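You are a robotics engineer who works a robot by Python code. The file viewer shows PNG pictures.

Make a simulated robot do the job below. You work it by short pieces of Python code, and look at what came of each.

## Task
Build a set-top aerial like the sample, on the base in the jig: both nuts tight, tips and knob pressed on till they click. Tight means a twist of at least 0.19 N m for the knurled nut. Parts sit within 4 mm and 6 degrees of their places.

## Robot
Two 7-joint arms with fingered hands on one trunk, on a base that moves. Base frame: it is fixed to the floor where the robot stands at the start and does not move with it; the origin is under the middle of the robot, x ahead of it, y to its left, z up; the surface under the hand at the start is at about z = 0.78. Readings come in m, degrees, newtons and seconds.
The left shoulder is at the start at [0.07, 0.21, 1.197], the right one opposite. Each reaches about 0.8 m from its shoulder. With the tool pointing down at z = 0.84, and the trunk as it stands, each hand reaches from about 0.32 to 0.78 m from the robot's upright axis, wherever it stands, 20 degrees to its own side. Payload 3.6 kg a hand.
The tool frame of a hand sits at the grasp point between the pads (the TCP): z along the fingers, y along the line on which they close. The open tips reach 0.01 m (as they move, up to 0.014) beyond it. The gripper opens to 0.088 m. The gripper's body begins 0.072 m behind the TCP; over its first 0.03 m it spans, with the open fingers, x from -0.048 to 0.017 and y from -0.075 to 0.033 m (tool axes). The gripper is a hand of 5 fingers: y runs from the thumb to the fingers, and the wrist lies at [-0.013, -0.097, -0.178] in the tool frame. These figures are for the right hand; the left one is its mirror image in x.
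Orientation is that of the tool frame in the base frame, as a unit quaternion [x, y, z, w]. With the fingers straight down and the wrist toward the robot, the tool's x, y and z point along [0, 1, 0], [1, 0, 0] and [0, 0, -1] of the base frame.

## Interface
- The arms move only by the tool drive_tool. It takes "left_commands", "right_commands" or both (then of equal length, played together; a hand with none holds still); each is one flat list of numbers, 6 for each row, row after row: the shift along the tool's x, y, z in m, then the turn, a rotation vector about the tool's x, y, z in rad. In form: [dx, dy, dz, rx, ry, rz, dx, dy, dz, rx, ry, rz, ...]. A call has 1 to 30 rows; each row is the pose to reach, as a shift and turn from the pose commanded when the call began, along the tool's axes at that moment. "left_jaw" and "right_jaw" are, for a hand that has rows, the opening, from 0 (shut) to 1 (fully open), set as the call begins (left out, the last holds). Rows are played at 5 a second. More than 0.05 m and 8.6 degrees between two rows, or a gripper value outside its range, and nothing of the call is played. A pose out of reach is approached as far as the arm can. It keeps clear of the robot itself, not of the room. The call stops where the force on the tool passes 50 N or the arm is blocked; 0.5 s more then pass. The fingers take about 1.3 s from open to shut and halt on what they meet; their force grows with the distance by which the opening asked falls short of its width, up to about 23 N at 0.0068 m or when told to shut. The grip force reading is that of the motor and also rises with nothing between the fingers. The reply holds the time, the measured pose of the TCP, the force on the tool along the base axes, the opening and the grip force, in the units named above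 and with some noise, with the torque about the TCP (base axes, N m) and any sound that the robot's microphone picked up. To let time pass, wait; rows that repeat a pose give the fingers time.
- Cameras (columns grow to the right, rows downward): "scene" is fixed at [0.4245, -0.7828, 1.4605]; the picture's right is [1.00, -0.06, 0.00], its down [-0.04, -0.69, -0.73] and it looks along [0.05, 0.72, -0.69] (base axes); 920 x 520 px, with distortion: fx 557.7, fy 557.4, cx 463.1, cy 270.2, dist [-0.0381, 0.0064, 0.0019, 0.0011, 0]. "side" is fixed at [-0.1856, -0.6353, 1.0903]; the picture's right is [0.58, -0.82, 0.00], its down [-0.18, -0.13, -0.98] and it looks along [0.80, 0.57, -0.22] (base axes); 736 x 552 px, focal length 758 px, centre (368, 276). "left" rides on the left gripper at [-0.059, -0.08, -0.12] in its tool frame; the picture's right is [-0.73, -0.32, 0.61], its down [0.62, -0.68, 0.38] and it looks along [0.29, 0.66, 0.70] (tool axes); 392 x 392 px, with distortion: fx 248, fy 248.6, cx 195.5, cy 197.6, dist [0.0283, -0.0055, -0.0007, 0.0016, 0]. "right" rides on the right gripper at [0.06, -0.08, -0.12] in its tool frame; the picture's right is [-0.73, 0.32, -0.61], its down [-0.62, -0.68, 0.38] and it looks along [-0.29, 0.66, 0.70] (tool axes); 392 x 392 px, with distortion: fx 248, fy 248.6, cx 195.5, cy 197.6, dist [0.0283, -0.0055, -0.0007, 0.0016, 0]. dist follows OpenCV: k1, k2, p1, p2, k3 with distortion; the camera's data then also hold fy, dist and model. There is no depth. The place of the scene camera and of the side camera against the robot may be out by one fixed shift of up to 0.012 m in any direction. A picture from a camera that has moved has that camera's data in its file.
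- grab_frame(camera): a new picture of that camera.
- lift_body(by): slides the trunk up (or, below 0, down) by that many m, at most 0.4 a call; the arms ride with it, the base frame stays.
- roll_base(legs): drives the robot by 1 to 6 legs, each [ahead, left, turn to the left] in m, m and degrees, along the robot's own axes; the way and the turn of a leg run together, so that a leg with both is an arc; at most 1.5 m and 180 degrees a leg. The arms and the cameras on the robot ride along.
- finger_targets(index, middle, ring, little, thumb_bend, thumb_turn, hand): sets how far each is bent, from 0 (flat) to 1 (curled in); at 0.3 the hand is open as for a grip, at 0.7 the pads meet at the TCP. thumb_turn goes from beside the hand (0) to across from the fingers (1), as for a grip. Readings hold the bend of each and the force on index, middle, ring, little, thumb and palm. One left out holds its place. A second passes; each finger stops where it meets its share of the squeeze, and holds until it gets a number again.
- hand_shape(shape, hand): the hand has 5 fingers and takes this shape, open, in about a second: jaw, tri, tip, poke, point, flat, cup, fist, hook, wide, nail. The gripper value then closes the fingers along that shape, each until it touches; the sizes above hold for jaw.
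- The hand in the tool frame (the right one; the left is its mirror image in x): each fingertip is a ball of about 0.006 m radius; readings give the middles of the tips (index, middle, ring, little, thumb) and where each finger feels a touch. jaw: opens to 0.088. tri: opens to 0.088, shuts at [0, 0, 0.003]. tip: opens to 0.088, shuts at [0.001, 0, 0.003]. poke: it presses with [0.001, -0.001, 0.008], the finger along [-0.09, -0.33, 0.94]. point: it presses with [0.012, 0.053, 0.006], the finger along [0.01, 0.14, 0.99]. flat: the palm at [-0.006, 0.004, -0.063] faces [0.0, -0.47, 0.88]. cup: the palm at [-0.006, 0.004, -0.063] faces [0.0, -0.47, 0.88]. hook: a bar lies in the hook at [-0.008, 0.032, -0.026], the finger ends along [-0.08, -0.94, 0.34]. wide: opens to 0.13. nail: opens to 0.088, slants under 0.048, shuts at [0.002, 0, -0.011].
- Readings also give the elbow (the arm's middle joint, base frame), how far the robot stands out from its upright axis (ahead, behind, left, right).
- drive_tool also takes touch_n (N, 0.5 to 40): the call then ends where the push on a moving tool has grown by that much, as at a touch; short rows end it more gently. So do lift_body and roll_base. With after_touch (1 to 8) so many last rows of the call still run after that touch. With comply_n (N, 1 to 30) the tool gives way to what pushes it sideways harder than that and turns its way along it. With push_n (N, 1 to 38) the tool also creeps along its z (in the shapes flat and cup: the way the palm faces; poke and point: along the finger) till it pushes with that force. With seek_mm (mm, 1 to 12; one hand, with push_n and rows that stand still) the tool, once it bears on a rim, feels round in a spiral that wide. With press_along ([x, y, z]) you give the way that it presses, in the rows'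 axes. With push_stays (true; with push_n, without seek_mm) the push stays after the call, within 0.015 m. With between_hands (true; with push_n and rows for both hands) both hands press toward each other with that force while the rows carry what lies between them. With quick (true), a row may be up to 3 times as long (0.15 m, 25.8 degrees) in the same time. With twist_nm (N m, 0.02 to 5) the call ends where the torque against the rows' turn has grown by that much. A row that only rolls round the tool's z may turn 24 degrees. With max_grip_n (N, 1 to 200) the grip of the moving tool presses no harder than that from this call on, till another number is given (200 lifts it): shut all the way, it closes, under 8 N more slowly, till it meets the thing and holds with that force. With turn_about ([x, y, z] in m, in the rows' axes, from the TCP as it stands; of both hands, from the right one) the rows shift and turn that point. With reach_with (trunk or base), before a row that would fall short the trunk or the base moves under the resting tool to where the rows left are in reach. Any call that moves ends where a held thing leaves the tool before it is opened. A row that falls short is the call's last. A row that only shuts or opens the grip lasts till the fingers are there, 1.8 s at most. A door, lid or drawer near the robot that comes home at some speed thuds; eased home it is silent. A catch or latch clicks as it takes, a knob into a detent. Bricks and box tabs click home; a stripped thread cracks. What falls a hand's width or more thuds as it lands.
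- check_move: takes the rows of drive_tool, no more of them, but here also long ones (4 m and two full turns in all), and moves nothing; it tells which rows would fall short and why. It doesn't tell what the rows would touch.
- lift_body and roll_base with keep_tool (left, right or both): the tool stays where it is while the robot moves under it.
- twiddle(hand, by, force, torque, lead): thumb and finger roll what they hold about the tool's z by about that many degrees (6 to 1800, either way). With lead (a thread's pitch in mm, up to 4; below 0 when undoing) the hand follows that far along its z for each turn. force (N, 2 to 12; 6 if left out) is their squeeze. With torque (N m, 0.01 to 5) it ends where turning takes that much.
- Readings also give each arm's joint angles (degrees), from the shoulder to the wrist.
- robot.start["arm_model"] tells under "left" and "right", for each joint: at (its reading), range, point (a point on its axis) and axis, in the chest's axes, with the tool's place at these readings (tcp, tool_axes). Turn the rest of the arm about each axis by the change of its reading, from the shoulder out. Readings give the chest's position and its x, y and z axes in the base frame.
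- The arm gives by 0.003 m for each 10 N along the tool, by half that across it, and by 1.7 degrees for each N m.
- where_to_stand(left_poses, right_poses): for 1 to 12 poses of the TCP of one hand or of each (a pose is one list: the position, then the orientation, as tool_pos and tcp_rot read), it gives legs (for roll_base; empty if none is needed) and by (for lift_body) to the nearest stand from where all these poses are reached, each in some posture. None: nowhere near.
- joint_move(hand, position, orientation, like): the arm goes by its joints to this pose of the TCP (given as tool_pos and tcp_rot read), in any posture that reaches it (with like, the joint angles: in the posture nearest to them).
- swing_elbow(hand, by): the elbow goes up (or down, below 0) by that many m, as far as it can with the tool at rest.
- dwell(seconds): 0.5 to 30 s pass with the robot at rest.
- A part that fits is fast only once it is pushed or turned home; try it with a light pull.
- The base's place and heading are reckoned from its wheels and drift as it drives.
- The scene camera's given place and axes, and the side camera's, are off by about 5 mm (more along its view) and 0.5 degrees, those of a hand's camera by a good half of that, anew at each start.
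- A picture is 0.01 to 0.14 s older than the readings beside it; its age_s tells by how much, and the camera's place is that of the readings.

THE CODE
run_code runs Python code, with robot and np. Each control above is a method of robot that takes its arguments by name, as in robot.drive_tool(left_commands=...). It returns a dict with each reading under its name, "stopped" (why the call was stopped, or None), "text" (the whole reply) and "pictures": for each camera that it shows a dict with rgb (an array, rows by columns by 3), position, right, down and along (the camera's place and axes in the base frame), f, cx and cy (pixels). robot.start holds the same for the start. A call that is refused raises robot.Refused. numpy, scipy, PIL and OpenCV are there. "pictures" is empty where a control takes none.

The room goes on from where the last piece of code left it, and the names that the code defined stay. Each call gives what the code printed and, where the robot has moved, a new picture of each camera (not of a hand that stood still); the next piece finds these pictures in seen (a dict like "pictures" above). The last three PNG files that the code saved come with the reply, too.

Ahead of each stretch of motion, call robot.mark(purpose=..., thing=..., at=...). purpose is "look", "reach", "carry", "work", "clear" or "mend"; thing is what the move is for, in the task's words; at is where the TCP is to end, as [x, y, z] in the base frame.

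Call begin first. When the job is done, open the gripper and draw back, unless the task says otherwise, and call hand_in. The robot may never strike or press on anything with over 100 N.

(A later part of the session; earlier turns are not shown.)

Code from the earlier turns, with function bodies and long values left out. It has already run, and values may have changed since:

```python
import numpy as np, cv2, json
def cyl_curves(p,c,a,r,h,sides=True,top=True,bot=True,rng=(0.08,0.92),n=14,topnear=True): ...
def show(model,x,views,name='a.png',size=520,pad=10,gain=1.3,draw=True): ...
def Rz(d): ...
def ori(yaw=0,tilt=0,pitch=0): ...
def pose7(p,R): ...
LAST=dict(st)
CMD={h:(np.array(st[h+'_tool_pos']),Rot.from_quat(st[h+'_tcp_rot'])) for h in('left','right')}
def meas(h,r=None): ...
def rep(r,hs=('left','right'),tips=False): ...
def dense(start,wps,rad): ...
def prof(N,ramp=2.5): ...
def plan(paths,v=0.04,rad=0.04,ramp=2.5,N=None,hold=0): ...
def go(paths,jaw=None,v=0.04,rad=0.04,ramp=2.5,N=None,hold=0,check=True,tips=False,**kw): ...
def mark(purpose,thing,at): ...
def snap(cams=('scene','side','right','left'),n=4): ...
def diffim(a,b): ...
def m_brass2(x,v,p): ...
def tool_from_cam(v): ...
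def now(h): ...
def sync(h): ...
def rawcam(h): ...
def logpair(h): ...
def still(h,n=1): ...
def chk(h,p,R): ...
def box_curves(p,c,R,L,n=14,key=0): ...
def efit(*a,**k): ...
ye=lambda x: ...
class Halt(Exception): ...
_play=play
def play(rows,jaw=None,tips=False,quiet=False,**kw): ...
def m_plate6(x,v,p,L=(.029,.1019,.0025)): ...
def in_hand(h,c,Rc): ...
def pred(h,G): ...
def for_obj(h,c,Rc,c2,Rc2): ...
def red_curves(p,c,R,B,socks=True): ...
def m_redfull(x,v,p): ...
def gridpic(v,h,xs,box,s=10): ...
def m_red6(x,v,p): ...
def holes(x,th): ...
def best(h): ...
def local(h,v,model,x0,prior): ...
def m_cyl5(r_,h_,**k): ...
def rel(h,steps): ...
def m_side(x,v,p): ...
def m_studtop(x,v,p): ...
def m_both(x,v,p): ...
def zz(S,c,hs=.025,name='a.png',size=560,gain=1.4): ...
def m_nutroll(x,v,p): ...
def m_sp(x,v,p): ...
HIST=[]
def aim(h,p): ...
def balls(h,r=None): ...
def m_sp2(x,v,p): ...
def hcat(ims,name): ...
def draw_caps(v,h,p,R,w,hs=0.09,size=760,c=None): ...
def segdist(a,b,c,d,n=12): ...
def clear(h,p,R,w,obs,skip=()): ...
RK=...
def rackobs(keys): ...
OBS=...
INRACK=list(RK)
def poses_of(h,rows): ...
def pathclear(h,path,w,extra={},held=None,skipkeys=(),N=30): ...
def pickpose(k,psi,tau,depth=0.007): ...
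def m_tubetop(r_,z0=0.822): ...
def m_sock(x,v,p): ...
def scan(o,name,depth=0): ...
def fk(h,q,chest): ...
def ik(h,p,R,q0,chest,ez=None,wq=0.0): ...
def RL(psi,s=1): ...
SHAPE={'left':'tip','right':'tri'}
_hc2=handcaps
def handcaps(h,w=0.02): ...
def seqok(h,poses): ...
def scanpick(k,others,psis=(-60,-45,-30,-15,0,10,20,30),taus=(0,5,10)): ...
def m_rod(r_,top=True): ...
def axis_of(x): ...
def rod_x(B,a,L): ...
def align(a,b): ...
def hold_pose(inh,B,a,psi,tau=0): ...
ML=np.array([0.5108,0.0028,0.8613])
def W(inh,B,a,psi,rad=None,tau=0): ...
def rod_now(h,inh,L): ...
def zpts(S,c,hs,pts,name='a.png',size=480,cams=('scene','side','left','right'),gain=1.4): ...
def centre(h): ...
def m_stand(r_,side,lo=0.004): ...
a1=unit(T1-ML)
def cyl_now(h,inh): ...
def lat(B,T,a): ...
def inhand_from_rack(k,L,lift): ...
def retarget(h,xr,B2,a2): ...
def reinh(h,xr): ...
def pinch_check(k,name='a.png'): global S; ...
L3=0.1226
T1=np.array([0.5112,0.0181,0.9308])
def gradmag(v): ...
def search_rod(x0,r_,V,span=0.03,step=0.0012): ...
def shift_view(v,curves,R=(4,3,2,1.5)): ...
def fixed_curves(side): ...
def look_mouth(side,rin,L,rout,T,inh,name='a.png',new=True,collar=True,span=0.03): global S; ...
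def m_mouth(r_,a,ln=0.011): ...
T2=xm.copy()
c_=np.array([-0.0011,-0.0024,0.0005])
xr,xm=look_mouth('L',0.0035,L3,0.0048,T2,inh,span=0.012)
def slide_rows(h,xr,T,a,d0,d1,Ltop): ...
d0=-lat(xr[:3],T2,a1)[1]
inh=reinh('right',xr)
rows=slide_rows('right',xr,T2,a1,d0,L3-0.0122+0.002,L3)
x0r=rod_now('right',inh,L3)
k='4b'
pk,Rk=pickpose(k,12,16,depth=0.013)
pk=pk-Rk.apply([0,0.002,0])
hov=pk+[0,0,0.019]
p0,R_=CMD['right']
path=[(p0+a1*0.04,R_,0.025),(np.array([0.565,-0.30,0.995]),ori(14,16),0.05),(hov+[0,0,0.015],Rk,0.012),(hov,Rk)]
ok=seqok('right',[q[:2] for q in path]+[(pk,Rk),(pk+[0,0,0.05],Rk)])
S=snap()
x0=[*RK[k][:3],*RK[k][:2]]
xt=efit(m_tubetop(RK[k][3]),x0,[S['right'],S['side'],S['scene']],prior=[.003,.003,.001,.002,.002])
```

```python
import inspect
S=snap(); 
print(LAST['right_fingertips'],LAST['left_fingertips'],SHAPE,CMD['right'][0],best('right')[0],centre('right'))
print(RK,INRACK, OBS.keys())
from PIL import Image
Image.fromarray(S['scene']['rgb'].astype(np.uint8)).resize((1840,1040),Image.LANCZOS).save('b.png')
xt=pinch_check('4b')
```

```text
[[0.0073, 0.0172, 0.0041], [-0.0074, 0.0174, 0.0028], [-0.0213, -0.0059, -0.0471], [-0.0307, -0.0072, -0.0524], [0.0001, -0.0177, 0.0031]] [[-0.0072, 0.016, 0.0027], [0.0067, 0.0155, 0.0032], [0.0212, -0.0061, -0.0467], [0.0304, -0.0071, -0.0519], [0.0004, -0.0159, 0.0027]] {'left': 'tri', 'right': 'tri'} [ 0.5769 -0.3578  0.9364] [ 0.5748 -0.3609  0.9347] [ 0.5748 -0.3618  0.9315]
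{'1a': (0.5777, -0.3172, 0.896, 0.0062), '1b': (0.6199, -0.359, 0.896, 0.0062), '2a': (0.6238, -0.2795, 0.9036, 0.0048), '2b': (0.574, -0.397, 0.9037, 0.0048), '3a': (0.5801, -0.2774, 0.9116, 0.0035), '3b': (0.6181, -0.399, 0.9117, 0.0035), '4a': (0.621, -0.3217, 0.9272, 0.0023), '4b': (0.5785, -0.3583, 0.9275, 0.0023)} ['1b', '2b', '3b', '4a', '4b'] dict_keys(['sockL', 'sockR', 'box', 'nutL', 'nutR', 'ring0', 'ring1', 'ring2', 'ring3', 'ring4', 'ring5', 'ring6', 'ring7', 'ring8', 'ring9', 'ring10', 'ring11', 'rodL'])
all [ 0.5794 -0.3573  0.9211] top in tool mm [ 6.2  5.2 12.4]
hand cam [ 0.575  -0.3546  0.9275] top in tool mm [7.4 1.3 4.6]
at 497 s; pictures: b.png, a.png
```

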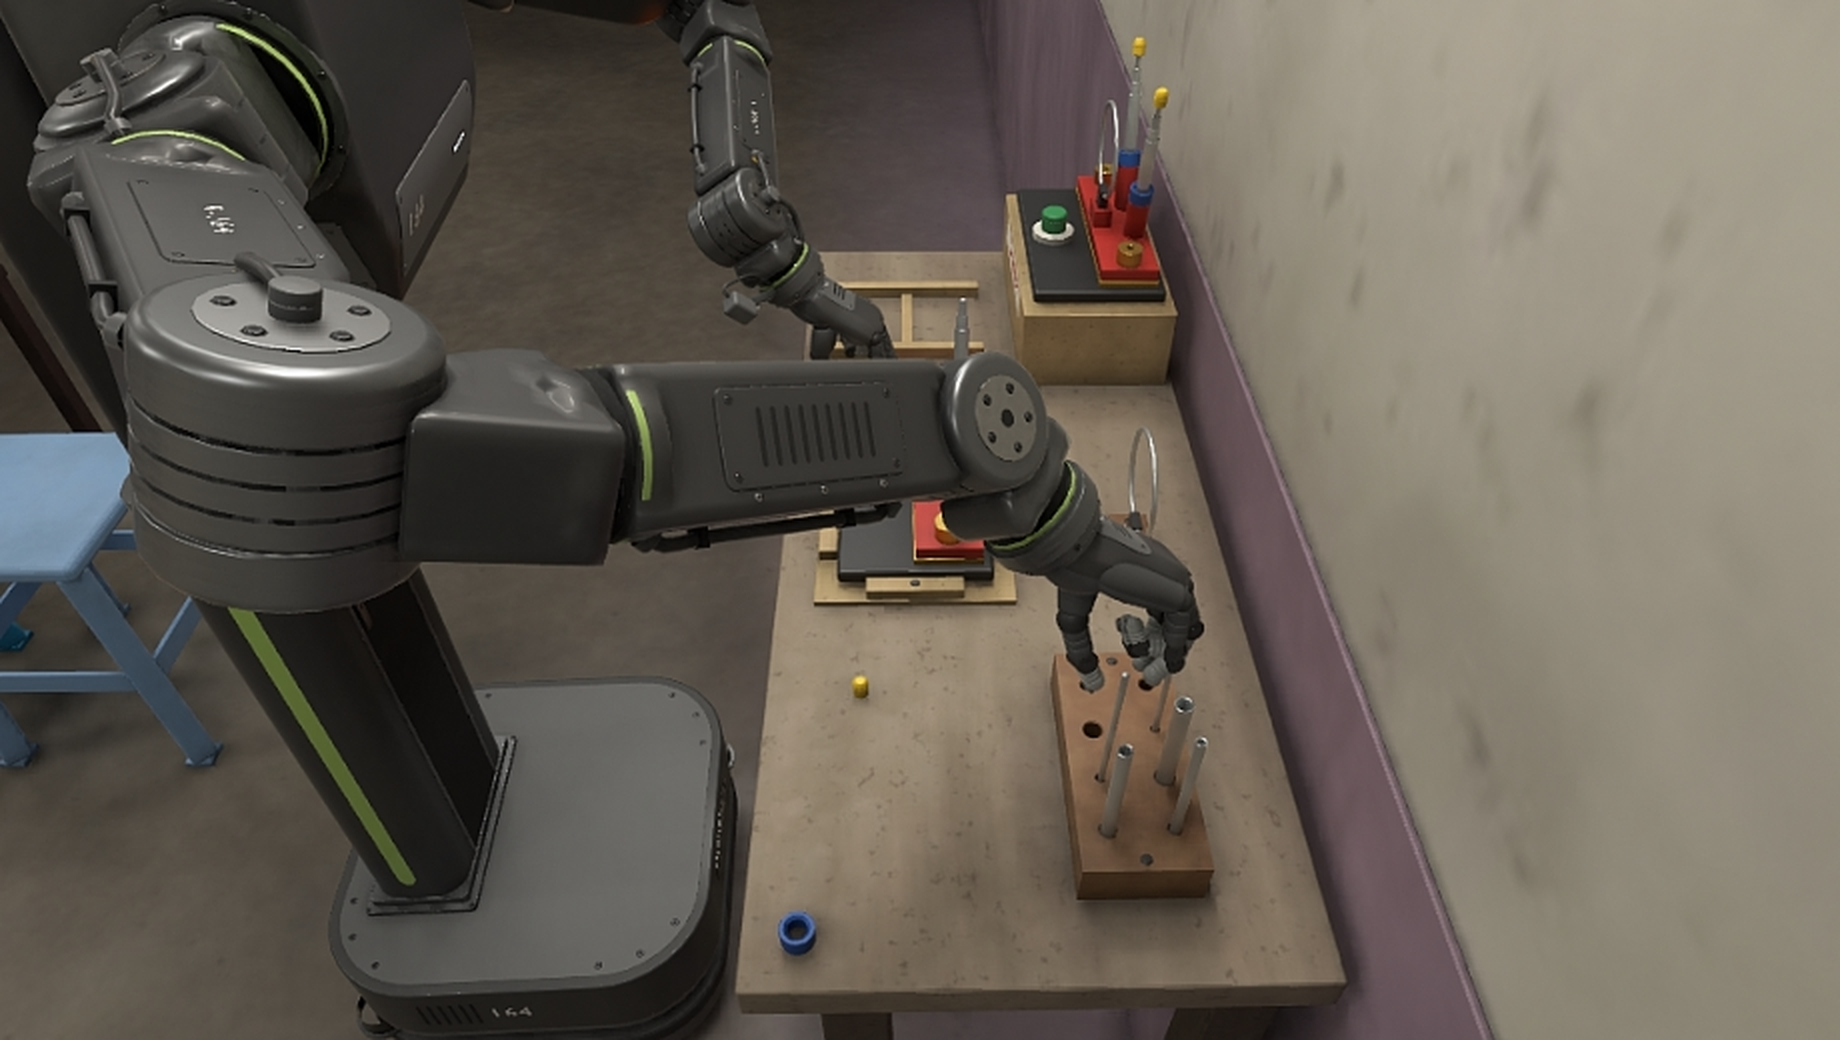

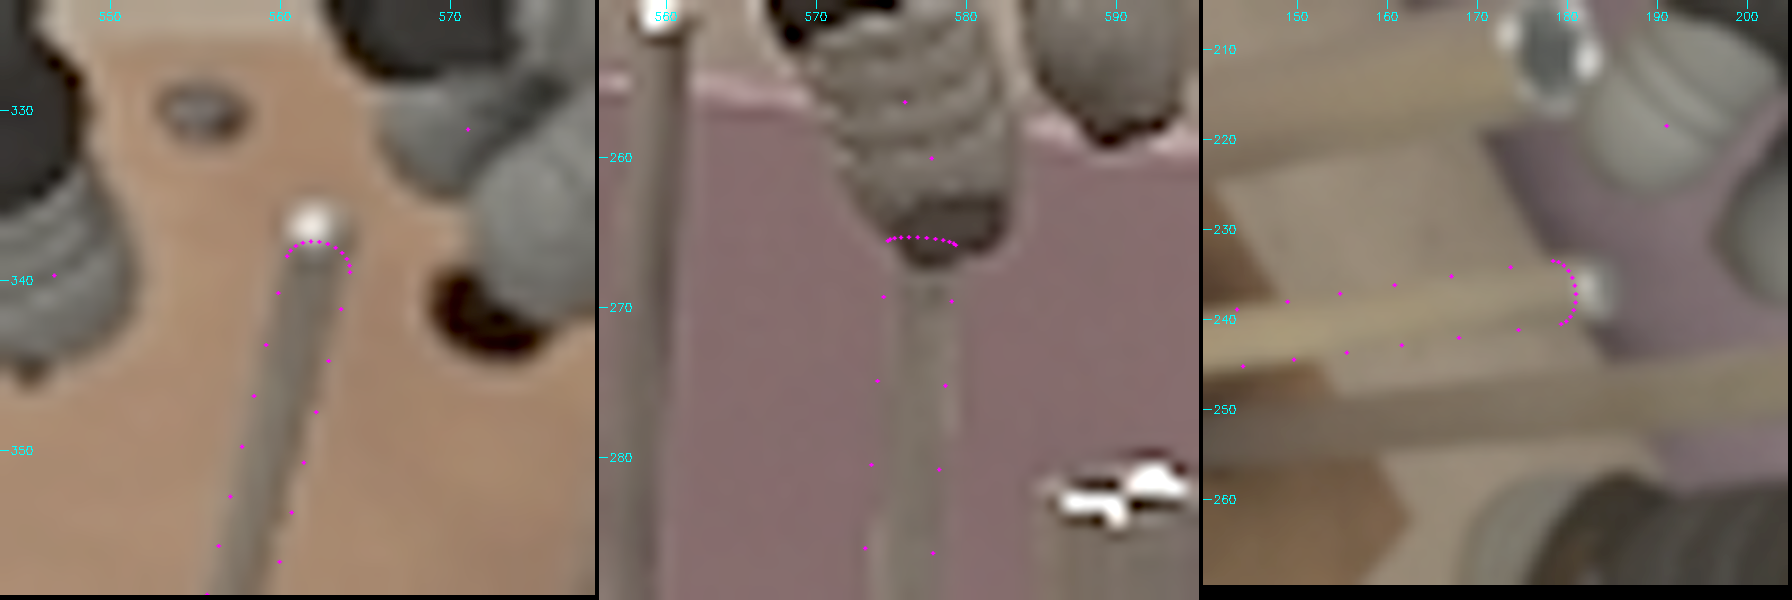

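```python
p,R=CMD['right']
tgt=p+np.array([0.002,0.0035,-0.0175])
mark('reach','thinnest rod of the left whip',tgt)
r=go({'right':[(p+np.array([0.0018,0.003,-0.005]),R,0.005),(tgt,R)]},v=0.006,tips=True)
print(centre('right'))
S=snap(['scene','side','right']); HIST.append(S)
def m_rodmid(r_):
    def m(x,v,p):
        top=np.array([x[0],x[1],0.927]); b=np.array([x[2],x[3],0.822]); L=np.linalg.norm(top-b)
        return cyl_curves(p,b,(top-b)/L,r_,L,n=20,bot=False,top=False,rng=(0.05,0.75))
    return m
xq=efit(m_rodmid(0.0023),[0.5794,-0.3577,0.5772,-0.3568],[S['right'],S['side'],S['scene']],prior=[.002]*4)
p,R=best('right'); c=centre('right'); f=(c[2]-0.822)/0.105; q=np.array([*(xq[:2]*f+xq[2:]*(1-f)),c[2]])
print(xq,'rod at ball height in tool',(R.inv().apply(q-p)*1000).round(1),'centre in tool',(R.inv().apply(c-p)*1000).round(1))
T=p+R.apply(np.array(LAST['right_fingertips'])[[0,1,4]])
zpts(S,q,0.025,lambda v,p:m_rodmid(0.0023)(xq,v,p)+[T],cams=('scene','side','right'),size=620)
```

```text
t 499.0 stopped: None
   right joints allow a turn about the tool's z of [90.0, -10.0]
  right [ 0.5769 -0.3543  0.9197] err mm [-2.   0.   0.8] deg [ 0.21  0.13 -0.13] F [-0.1, 0.3, 1.4] T [0.0, 0.01, 0.0] open 0.0202 grip 0.0 [0.0, 0.0, 0.0, 0.1, 0.0, 0.1]
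    tips [[0.0073, 0.0172, 0.0041], [-0.0074, 0.0174, 0.0028], [-0.0213, -0.0059, -0.0471], [-0.0307, -0.0072, -0.0524], [0.0001, -0.0177, 0.0031]] joints [101.2, 61.3, -123.5, 98.5, -128.6, 42.3, -137.0]
[ 0.5773 -0.3555  0.9168]
[ 0.579  -0.3586  0.5766 -0.3576] rod at ball height in tool [-3.1  0.6  4.2] centre in tool [ 0.  -0.2  3.3]
at 499 s; pictures: scene, right, side, a.png
```

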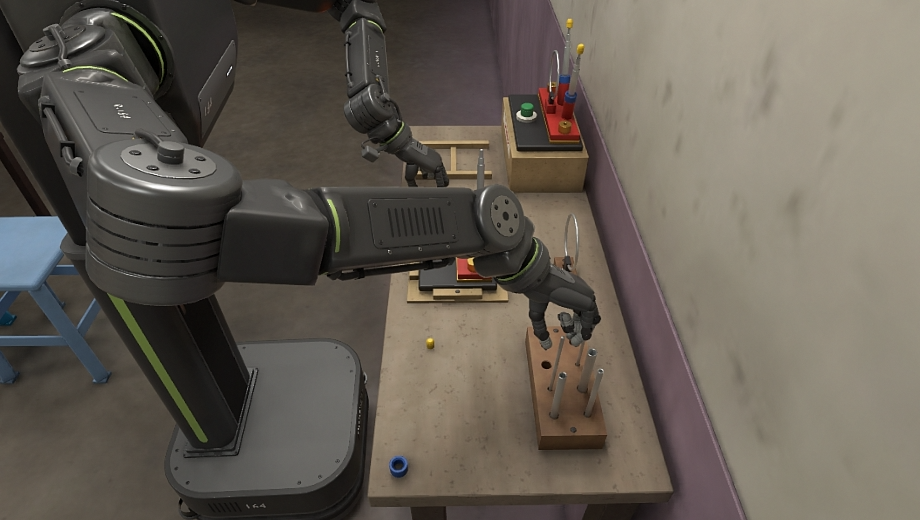

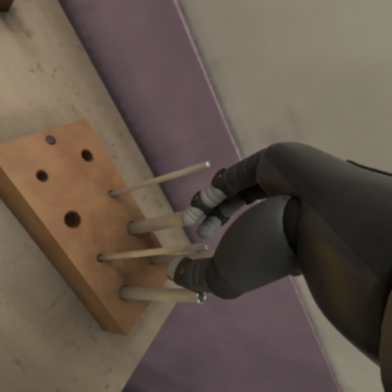

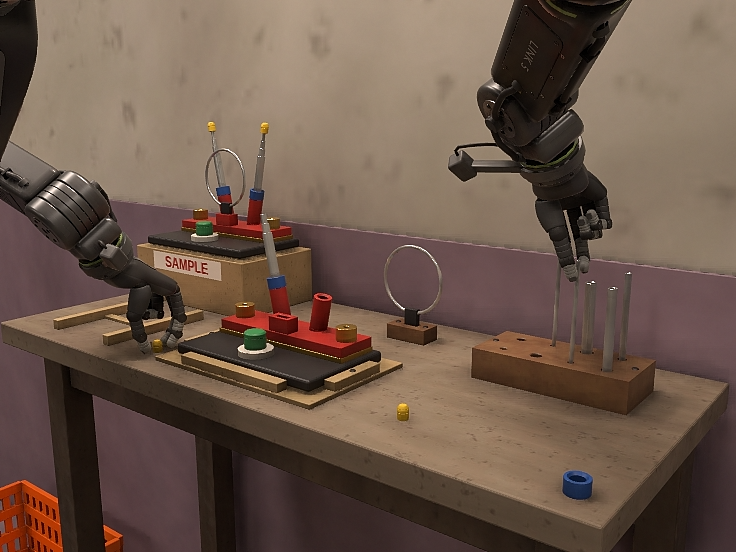

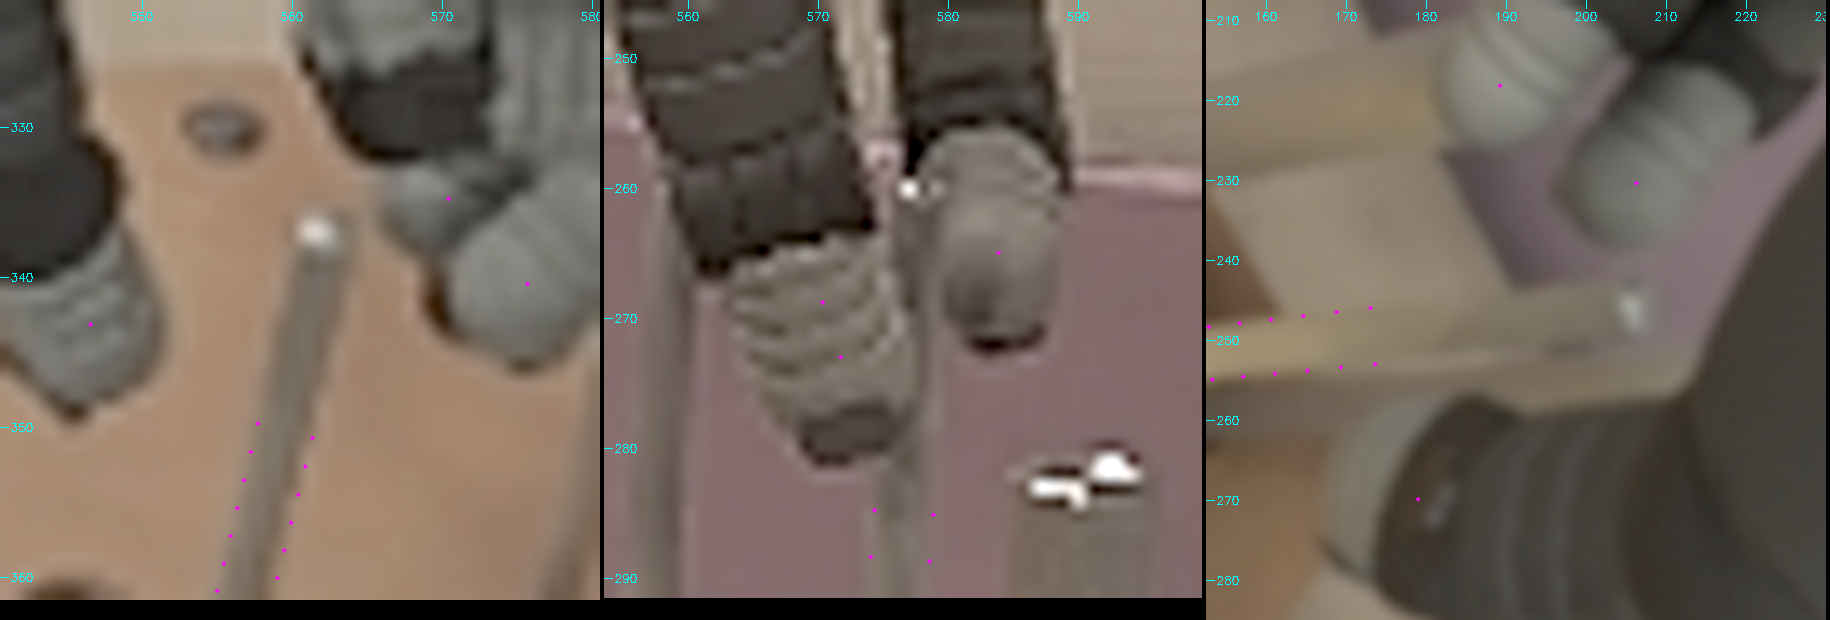

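```python
p,R=CMD['right']
d=np.array([0.0012,-0.0016,-0.002])
r=play(rel('right',[d*0.5,d,d]),tips=True)
def rodchk():
    global S,xq
    S=snap(['scene','side','right']); HIST.append(S)
    xq=efit(m_rodmid(0.0023),xq,[S['right'],S['side'],S['scene']],prior=[.002]*4)
    p,R=best('right'); c=centre('right'); f=(c[2]-0.822)/0.105; q=np.array([*(xq[:2]*f+xq[2:]*(1-f)),c[2]])
    print(c,xq,'rod at ball height in tool',(R.inv().apply(q-p)*1000).round(1),'centre in tool',(R.inv().apply(c-p)*1000).round(1))
    T=p+R.apply(np.array(LAST['right_fingertips'])[[0,1,4]])
    zpts(S,q,0.025,lambda v,p:m_rodmid(0.0023)(xq,v,p)+[T],cams=('scene','side','right'),size=620)
rodchk()
```

```text
t 499.8 stopped: None
   right joints allow a turn about the tool's z of [90.0, -10.0]
  right [ 0.5798 -0.356   0.9168] err mm [-0.3 -0.1 -0.1] deg [ 0.21  0.13 -0.13] F [0.1, 1.4, 0.3] T [-0.02, -0.02, 0.0] open 0.0202 grip 0.0 [0.0, 0.0, 0.1, 0.1, 0.1, 0.0]
    tips [[0.0073, 0.0172, 0.0041], [-0.0074, 0.0174, 0.0028], [-0.0213, -0.0059, -0.0471], [-0.0307, -0.0072, -0.0524], [0.0001, -0.0177, 0.0031]] joints [100.8, 61.0, -123.5, 97.9, -128.7, 41.8, -137.0]
[ 0.5793 -0.3562  0.9137] [ 0.5792 -0.358   0.5771 -0.3572] rod at ball height in tool [-1.4 -0.9  3.7] centre in tool [ 0.  -0.2  3.3]
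at 500 s; pictures: scene, side, a.png
```

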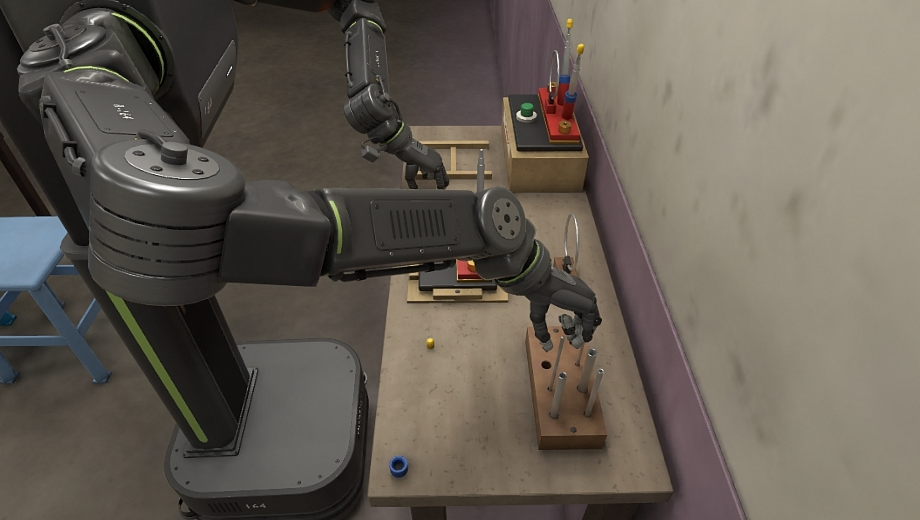

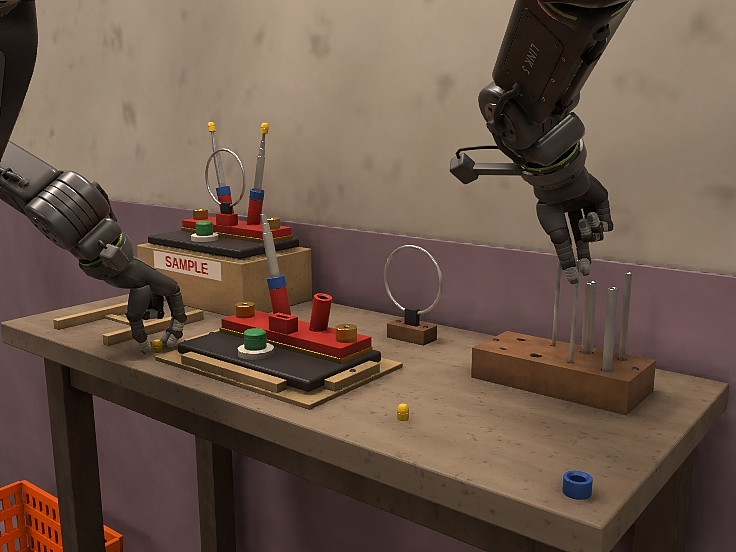

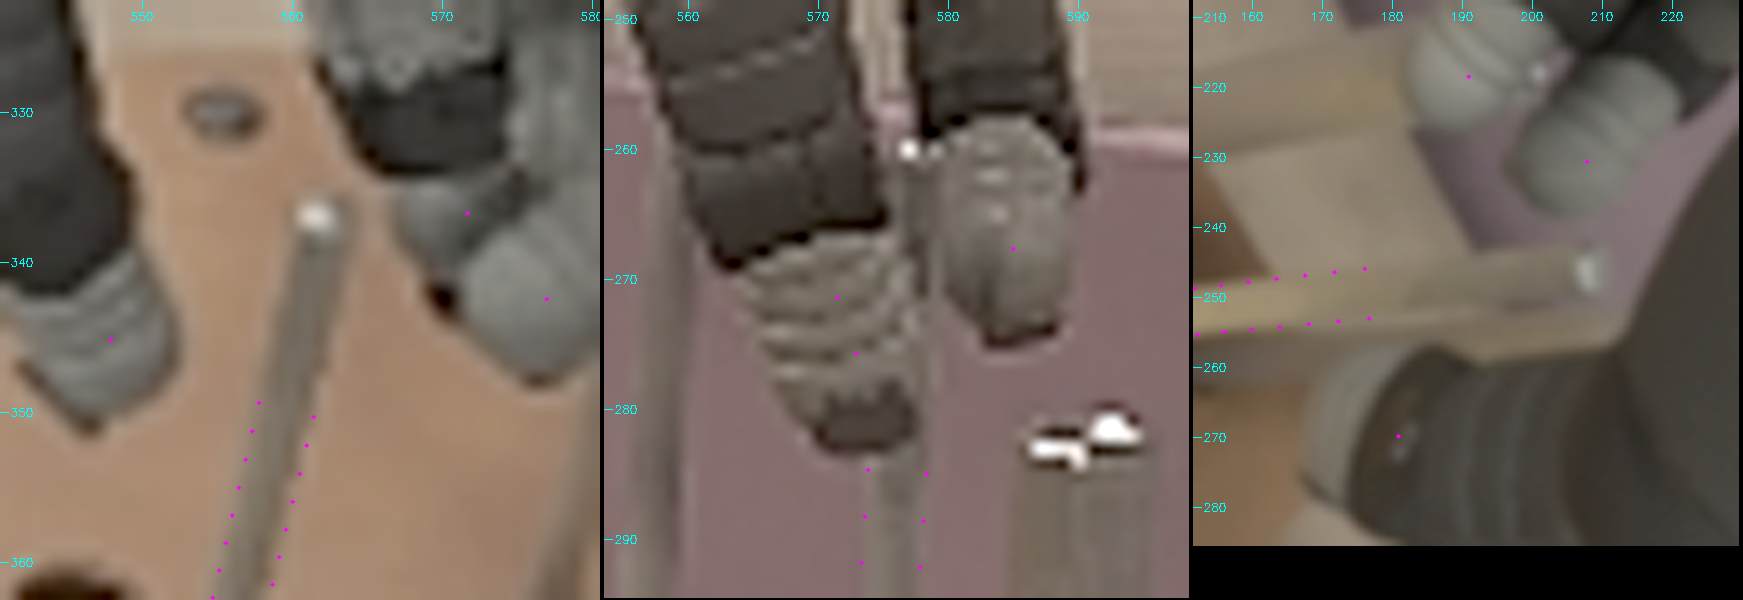

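```python
r=play(still('right',4),jaw={'right':0.0},tips=True,max_grip_n=2.5)
print({k:v for k,v in r.items() if 'touch' in k})
rodchk()
```

```text
t 501.4 stopped: None
   left_mean force [0.05, 0.07, 0.1]
   right_mean force [-0.54, 0.2, 0.12]
   right_touch [[0.0016, 0.0031, 0.0033], [-0.0029, 0.0035, 0.002], None, None, [0.0, 0.0009, 0.0033]]
   right joints allow a turn about the tool's z of [90.0, -10.0]
  right [ 0.5784 -0.3551  0.9164] err mm [-1.7  0.8 -0.5] deg [ 0.21  0.13 -0.13] F [-2.1, 0.0, -0.6] T [0.0, 0.01, 0.04] open 0.0 grip 2.2 [0.8, 1.0, 0.1, 0.1, 2.6, 0.0]
    tips [[0.0071, 0.0028, 0.0027], [-0.0066, 0.0061, 0.0027], [-0.0209, -0.0068, -0.0491], [-0.0315, -0.0074, -0.055], [0.001, -0.0048, 0.003]] joints [100.7, 61.1, -123.5, 97.9, -128.8, 41.8, -136.9]
{'right_touch': [[0.0016, 0.0031, 0.0033], [-0.0029, 0.0035, 0.002], None, None, [0.0, 0.0009, 0.0033]]}
[ 0.5785 -0.3556  0.9135] [ 0.5822 -0.355   0.5775 -0.3569] rod at ball height in tool [0.4 2.9 2.9] centre in tool [ 0.6 -0.2  2.9]
at 501 s; pictures: scene, right, side, a.png
```

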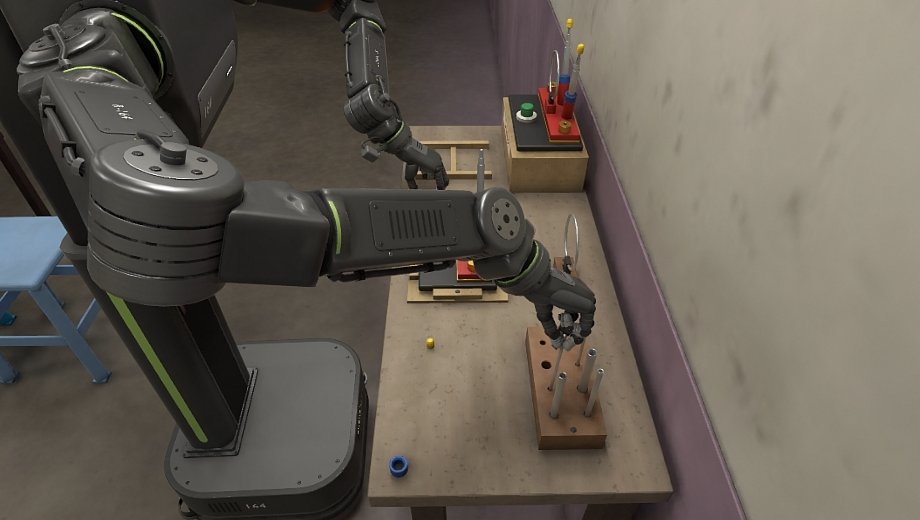

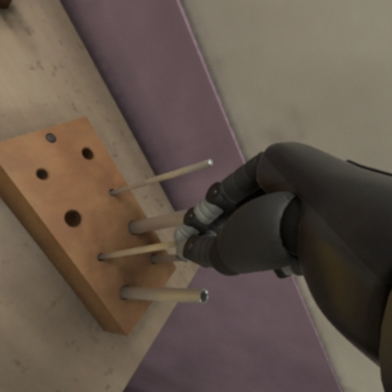

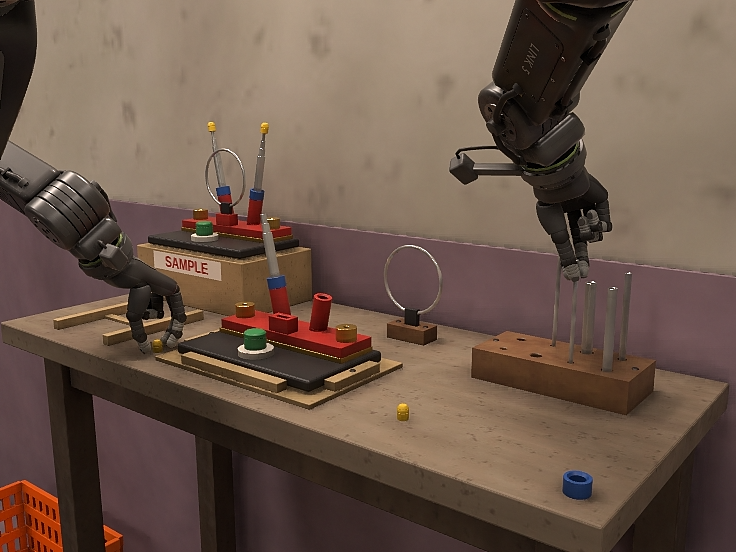

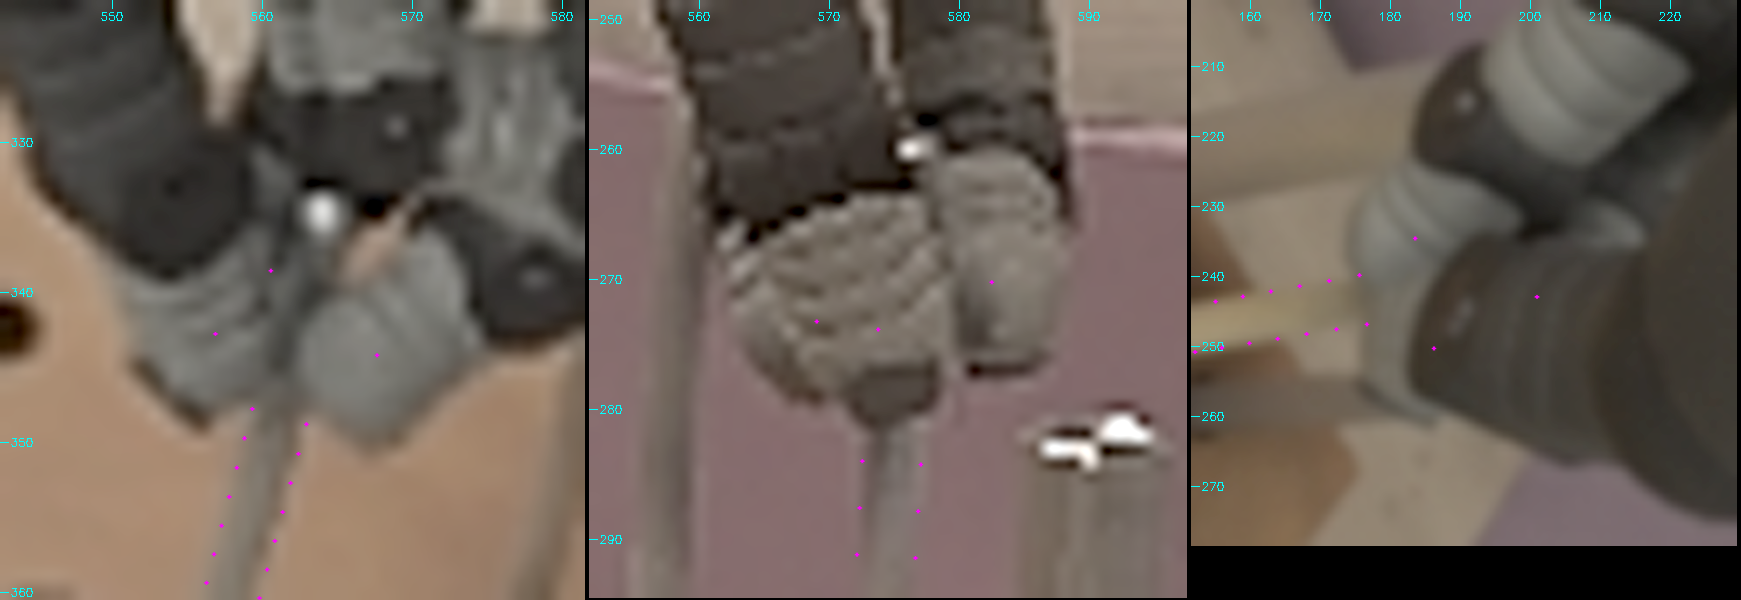

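```python
p,R=CMD['right']
mark('carry','thinnest rod of the left whip',p+[0,0,0.015])
r=play(rel('right',[(0,0,0.002),(0,0,0.006),(0,0,0.011),(0,0,0.015)]),tips=True)
S=snap(['scene','side','right']); HIST.append(S)
xq=efit(m_rodmid(0.0023),xq,[S['right'],S['side'],S['scene']],prior=[.002]*4); print(xq)
c=centre('right')
zpts(S,c,0.03,lambda v,p:m_rodmid(0.0023)(xq,v,p)+[np.array([[xq[0],xq[1],0.942]])],cams=('scene','side','right'),size=620)
```

```text
t 502.8 stopped: None
   right_touch [[0.0028, 0.0008, 0.0039], None, None, None, [0.0014, 0.0009, 0.0043]]
   right joints allow a turn about the tool's z of [90.0, -10.0]
  right [ 0.5802 -0.3547  0.9333] err mm [0.1 1.2 1.4] deg [ 0.21  0.13 -0.13] F [-1.9, 0.0, 0.6] T [-0.01, 0.01, 0.0] open 0.0 grip 2.3 [0.7, 0.1, 0.0, 0.0, 2.2, 0.0]
    tips [[0.0071, 0.0028, 0.0027], [-0.0075, 0.0049, 0.0026], [-0.0207, -0.0051, -0.0498], [-0.0315, -0.0074, -0.055], [0.0008, -0.0025, 0.0028]] joints [102.8, 61.6, -123.0, 98.7, -126.4, 43.4, -139.1]
[ 0.5828 -0.3549  0.5776 -0.3567]
at 503 s; pictures: scene, right, side, a.png
```

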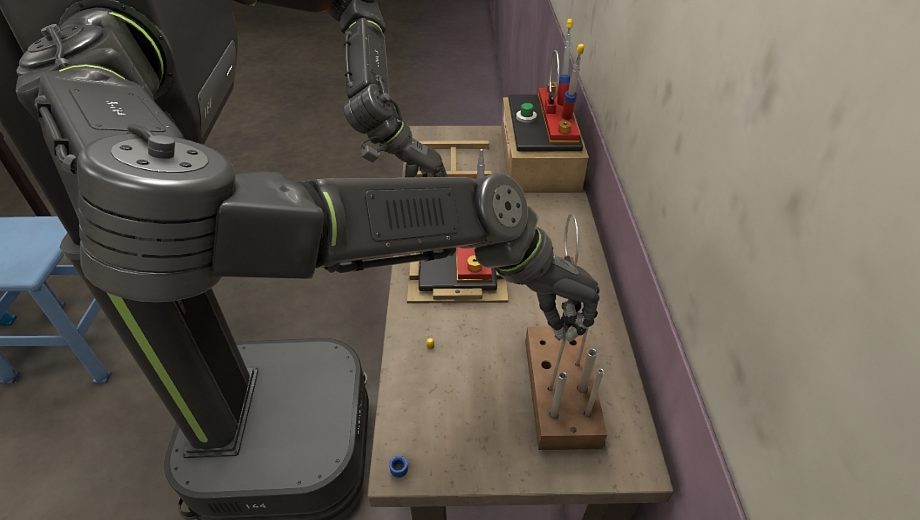

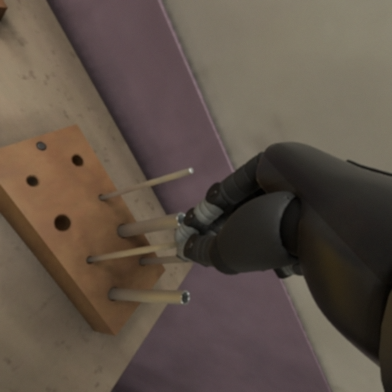

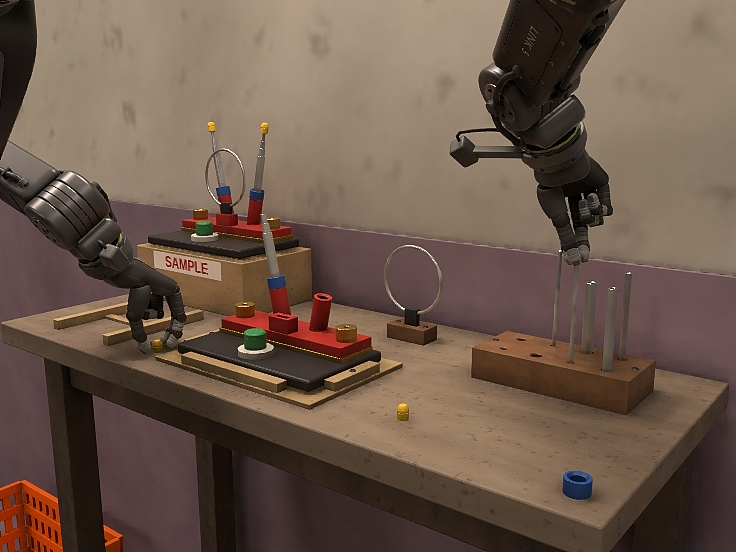

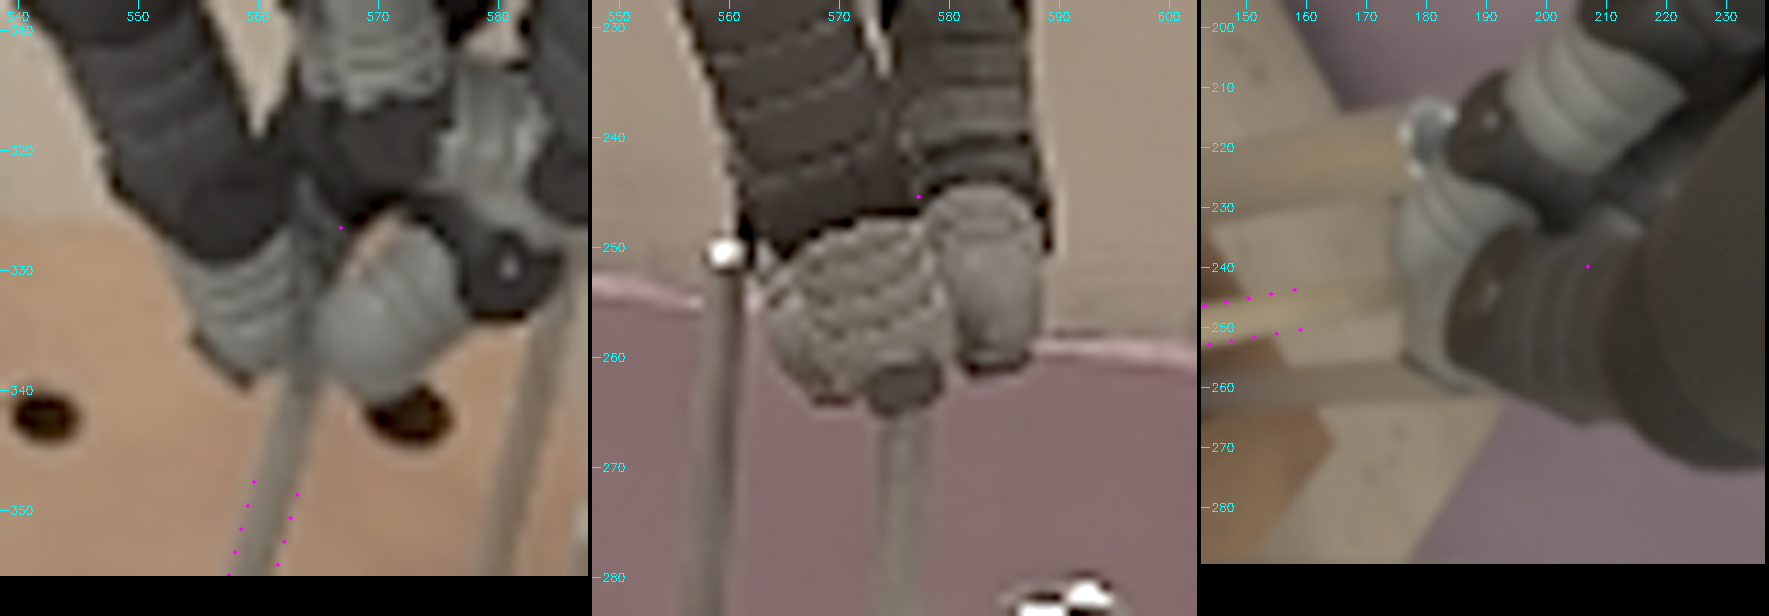

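```python
print(robot.start['arm_model']['right'] if False else [ (j['range']) for j in robot.start['arm_model']['right']['joints']] if 'joints' in robot.start['arm_model']['right'] else robot.start['arm_model']['right'])
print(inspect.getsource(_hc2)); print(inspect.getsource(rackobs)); print(OBS['rodL'])
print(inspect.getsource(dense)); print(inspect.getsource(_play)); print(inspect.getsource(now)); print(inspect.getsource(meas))
print({k:v for k,v in LAST.items() if k not in('text',)})
```

```text
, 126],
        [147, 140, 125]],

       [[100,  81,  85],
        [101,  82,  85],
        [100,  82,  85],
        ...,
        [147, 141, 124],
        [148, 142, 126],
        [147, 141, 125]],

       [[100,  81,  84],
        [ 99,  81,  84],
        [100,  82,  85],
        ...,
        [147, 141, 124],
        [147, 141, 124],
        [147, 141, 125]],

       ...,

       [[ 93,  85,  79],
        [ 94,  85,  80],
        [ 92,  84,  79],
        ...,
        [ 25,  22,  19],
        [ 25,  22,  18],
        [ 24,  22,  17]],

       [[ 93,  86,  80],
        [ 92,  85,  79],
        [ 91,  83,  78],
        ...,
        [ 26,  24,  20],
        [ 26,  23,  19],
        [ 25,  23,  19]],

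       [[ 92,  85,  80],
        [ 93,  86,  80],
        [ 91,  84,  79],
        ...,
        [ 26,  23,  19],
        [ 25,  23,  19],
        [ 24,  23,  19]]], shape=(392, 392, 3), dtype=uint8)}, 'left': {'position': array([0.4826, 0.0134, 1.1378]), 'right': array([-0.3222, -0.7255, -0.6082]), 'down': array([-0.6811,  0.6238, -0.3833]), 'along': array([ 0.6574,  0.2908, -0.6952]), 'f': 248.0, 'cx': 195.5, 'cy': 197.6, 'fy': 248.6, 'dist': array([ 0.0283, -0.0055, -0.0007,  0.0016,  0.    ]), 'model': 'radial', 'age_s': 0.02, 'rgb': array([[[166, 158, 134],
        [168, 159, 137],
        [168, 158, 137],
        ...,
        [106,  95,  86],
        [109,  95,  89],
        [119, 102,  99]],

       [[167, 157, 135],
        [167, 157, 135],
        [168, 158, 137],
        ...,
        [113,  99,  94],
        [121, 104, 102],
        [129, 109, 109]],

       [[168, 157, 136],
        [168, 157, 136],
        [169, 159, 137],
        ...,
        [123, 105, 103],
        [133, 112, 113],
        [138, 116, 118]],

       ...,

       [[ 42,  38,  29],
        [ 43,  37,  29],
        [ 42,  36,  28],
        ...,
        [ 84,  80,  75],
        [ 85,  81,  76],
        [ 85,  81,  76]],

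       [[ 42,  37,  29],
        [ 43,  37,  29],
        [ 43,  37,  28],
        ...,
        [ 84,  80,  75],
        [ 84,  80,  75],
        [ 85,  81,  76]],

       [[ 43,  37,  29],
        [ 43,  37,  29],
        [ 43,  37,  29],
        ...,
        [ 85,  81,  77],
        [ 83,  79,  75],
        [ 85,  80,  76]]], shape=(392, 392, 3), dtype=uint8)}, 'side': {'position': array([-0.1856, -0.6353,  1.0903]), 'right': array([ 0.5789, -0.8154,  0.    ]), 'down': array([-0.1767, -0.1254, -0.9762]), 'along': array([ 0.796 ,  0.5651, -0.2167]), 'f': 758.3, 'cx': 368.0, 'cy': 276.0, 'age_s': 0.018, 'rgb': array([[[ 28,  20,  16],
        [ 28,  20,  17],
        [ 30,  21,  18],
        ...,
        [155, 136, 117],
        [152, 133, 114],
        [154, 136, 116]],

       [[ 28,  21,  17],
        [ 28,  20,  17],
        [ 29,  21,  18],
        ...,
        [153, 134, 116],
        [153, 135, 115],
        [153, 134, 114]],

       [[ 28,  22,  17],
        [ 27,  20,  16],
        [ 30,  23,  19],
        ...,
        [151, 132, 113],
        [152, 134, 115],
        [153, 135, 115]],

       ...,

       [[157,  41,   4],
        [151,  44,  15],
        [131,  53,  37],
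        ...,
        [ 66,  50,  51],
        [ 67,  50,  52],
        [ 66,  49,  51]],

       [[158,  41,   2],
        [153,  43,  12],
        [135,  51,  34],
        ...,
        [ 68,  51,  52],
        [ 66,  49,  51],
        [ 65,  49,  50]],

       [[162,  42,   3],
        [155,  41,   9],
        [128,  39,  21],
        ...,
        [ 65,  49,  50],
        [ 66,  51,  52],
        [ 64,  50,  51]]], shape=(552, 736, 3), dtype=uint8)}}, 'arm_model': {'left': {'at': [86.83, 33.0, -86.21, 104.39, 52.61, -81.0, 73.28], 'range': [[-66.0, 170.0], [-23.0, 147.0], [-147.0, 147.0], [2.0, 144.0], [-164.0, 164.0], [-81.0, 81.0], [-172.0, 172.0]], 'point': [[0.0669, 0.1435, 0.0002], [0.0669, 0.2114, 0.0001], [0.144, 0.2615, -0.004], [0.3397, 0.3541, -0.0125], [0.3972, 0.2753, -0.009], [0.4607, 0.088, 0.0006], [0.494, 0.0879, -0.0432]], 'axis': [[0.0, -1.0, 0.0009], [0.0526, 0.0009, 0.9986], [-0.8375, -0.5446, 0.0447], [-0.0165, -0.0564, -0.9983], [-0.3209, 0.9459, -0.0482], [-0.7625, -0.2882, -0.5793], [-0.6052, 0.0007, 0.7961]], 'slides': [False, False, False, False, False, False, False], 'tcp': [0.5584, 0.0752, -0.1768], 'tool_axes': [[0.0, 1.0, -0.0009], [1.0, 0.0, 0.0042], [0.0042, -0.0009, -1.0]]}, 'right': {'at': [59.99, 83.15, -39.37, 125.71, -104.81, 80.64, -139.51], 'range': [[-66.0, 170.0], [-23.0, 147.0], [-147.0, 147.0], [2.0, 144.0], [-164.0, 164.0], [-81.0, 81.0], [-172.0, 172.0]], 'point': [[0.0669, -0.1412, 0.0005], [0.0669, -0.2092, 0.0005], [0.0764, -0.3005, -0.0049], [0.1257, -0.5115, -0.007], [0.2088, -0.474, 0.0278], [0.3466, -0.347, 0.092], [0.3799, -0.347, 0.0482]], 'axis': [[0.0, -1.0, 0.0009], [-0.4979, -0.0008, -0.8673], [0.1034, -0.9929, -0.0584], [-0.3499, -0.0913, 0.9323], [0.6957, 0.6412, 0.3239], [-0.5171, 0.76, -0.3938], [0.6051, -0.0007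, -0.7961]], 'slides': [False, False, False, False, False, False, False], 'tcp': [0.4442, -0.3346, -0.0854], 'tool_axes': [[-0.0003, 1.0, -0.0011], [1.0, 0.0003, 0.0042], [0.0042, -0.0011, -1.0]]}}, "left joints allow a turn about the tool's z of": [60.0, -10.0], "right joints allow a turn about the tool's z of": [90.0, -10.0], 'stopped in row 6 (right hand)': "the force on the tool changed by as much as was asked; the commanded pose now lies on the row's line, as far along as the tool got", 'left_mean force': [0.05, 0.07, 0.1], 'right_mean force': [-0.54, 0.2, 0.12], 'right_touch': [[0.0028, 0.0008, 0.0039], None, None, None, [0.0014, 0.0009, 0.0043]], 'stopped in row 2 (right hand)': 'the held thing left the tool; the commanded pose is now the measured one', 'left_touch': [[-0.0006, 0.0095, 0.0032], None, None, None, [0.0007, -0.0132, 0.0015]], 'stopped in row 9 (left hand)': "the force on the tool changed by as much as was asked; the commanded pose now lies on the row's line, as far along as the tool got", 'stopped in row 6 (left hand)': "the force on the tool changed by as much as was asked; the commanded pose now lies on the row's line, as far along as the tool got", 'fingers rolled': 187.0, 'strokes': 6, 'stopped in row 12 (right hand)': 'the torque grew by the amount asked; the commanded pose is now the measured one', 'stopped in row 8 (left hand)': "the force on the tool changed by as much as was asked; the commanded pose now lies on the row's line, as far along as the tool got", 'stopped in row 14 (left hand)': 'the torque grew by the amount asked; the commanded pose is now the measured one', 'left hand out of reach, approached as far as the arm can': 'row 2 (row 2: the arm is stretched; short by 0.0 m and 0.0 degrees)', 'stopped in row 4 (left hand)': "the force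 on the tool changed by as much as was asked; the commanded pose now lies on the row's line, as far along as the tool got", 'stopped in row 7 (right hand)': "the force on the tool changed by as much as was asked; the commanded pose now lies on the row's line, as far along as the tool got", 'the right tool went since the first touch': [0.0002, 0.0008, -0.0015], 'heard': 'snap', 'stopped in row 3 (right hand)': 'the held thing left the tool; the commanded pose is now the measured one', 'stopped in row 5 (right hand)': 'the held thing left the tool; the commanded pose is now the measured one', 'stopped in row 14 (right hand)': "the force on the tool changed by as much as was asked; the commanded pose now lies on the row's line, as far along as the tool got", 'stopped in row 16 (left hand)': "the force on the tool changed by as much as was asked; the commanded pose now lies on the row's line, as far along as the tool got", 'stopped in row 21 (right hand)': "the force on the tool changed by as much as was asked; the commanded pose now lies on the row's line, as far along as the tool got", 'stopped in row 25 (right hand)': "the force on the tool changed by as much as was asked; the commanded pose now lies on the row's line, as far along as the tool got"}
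at 503 s; pictures: none, as the robot has not moved
```

```python
def chk1(h,p,R):
    p0,R0_=CMD[h]; rows=list(R0_.inv().apply(np.array(p)-p0))+list((R0_.inv()*R).as_rotvec())
    return robot.check_move(**{h+'_commands':[float(a) for a in rows]})['text']
for psi in (-100,-85,-70,-55,-40):
    for tau in (-90,-75):
        print(psi,tau,chk1('right',(0.579,-0.358,0.915),ori(psi,tau))[:260].replace('\n',' | '))
```

```text
-100 -90 right hand would fall short: row 1 (row 1: joint 5, 7 at its end (1 is at the shoulder); short by 0.01 m and 89.0 degrees; another posture of the arm reaches the last pose; with reach_with the robot looks for a place from which the rows are in reach) | right fin
-100 -75 right hand would fall short: row 1 (row 1: joint 5 at its end (1 is at the shoulder); short by 0.013 m and 90.0 degrees; another posture of the arm reaches the last pose; with reach_with the robot looks for a place from which the rows are in reach) | right finge
-85 -90 right hand would fall short: row 1 (row 1: the arm would meet the robot's body; short by 0.002 m and 16.0 degrees; another posture of the arm reaches the last pose; with reach_with the robot looks for a place from which the rows are in reach) | right fingertips 
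-85 -75 right hand would fall short: row 1 (row 1: joint 5 at its end (1 is at the shoulder); short by 0.008 m and 68.0 degrees; another posture of the arm reaches the last pose; with reach_with the robot looks for a place from which the rows are in reach) | right finge
-70 -90 every row is in reach | right fingertips at the last pose, as now bent (base frame): [[0.582, -0.359, 0.922], [0.583, -0.362, 0.908], [0.53, -0.37, 0.894], [0.525, -0.37, 0.884], [0.581, -0.354, 0.916]]
-70 -75 every row is in reach | right fingertips at the last pose, as now bent (base frame): [[0.584, -0.358, 0.921], [0.582, -0.362, 0.907], [0.527, -0.372, 0.908], [0.519, -0.372, 0.899], [0.581, -0.354, 0.915]]
-55 -90 every row is in reach | right fingertips at the last pose, as now bent (base frame): [[0.582, -0.358, 0.922], [0.584, -0.36, 0.908], [0.535, -0.383, 0.894], [0.53, -0.384, 0.884], [0.58, -0.354, 0.916]]
-55 -75 every row is in reach | right fingertips at the last pose, as now bent (base frame): [[0.584, -0.357, 0.921], [0.583, -0.362, 0.907], [0.532, -0.385, 0.908], [0.525, -0.387, 0.899], [0.58, -0.354, 0.915]]
-40 -90 every row is in reach | right fingertips at the last pose, as now bent (base frame): [[0.582, -0.357, 0.922], [0.585, -0.359, 0.908], [0.543, -0.393, 0.894], [0.538, -0.396, 0.884], [0.578, -0.354, 0.916]]
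-40 -75 every row is in reach | right fingertips at the last pose, as now bent (base frame): [[0.583, -0.356, 0.921], [0.583, -0.36, 0.907], [0.54, -0.396, 0.908], [0.534, -0.4, 0.899], [0.579, -0.354, 0.915]]
at 503 s; pictures: scene, side
```

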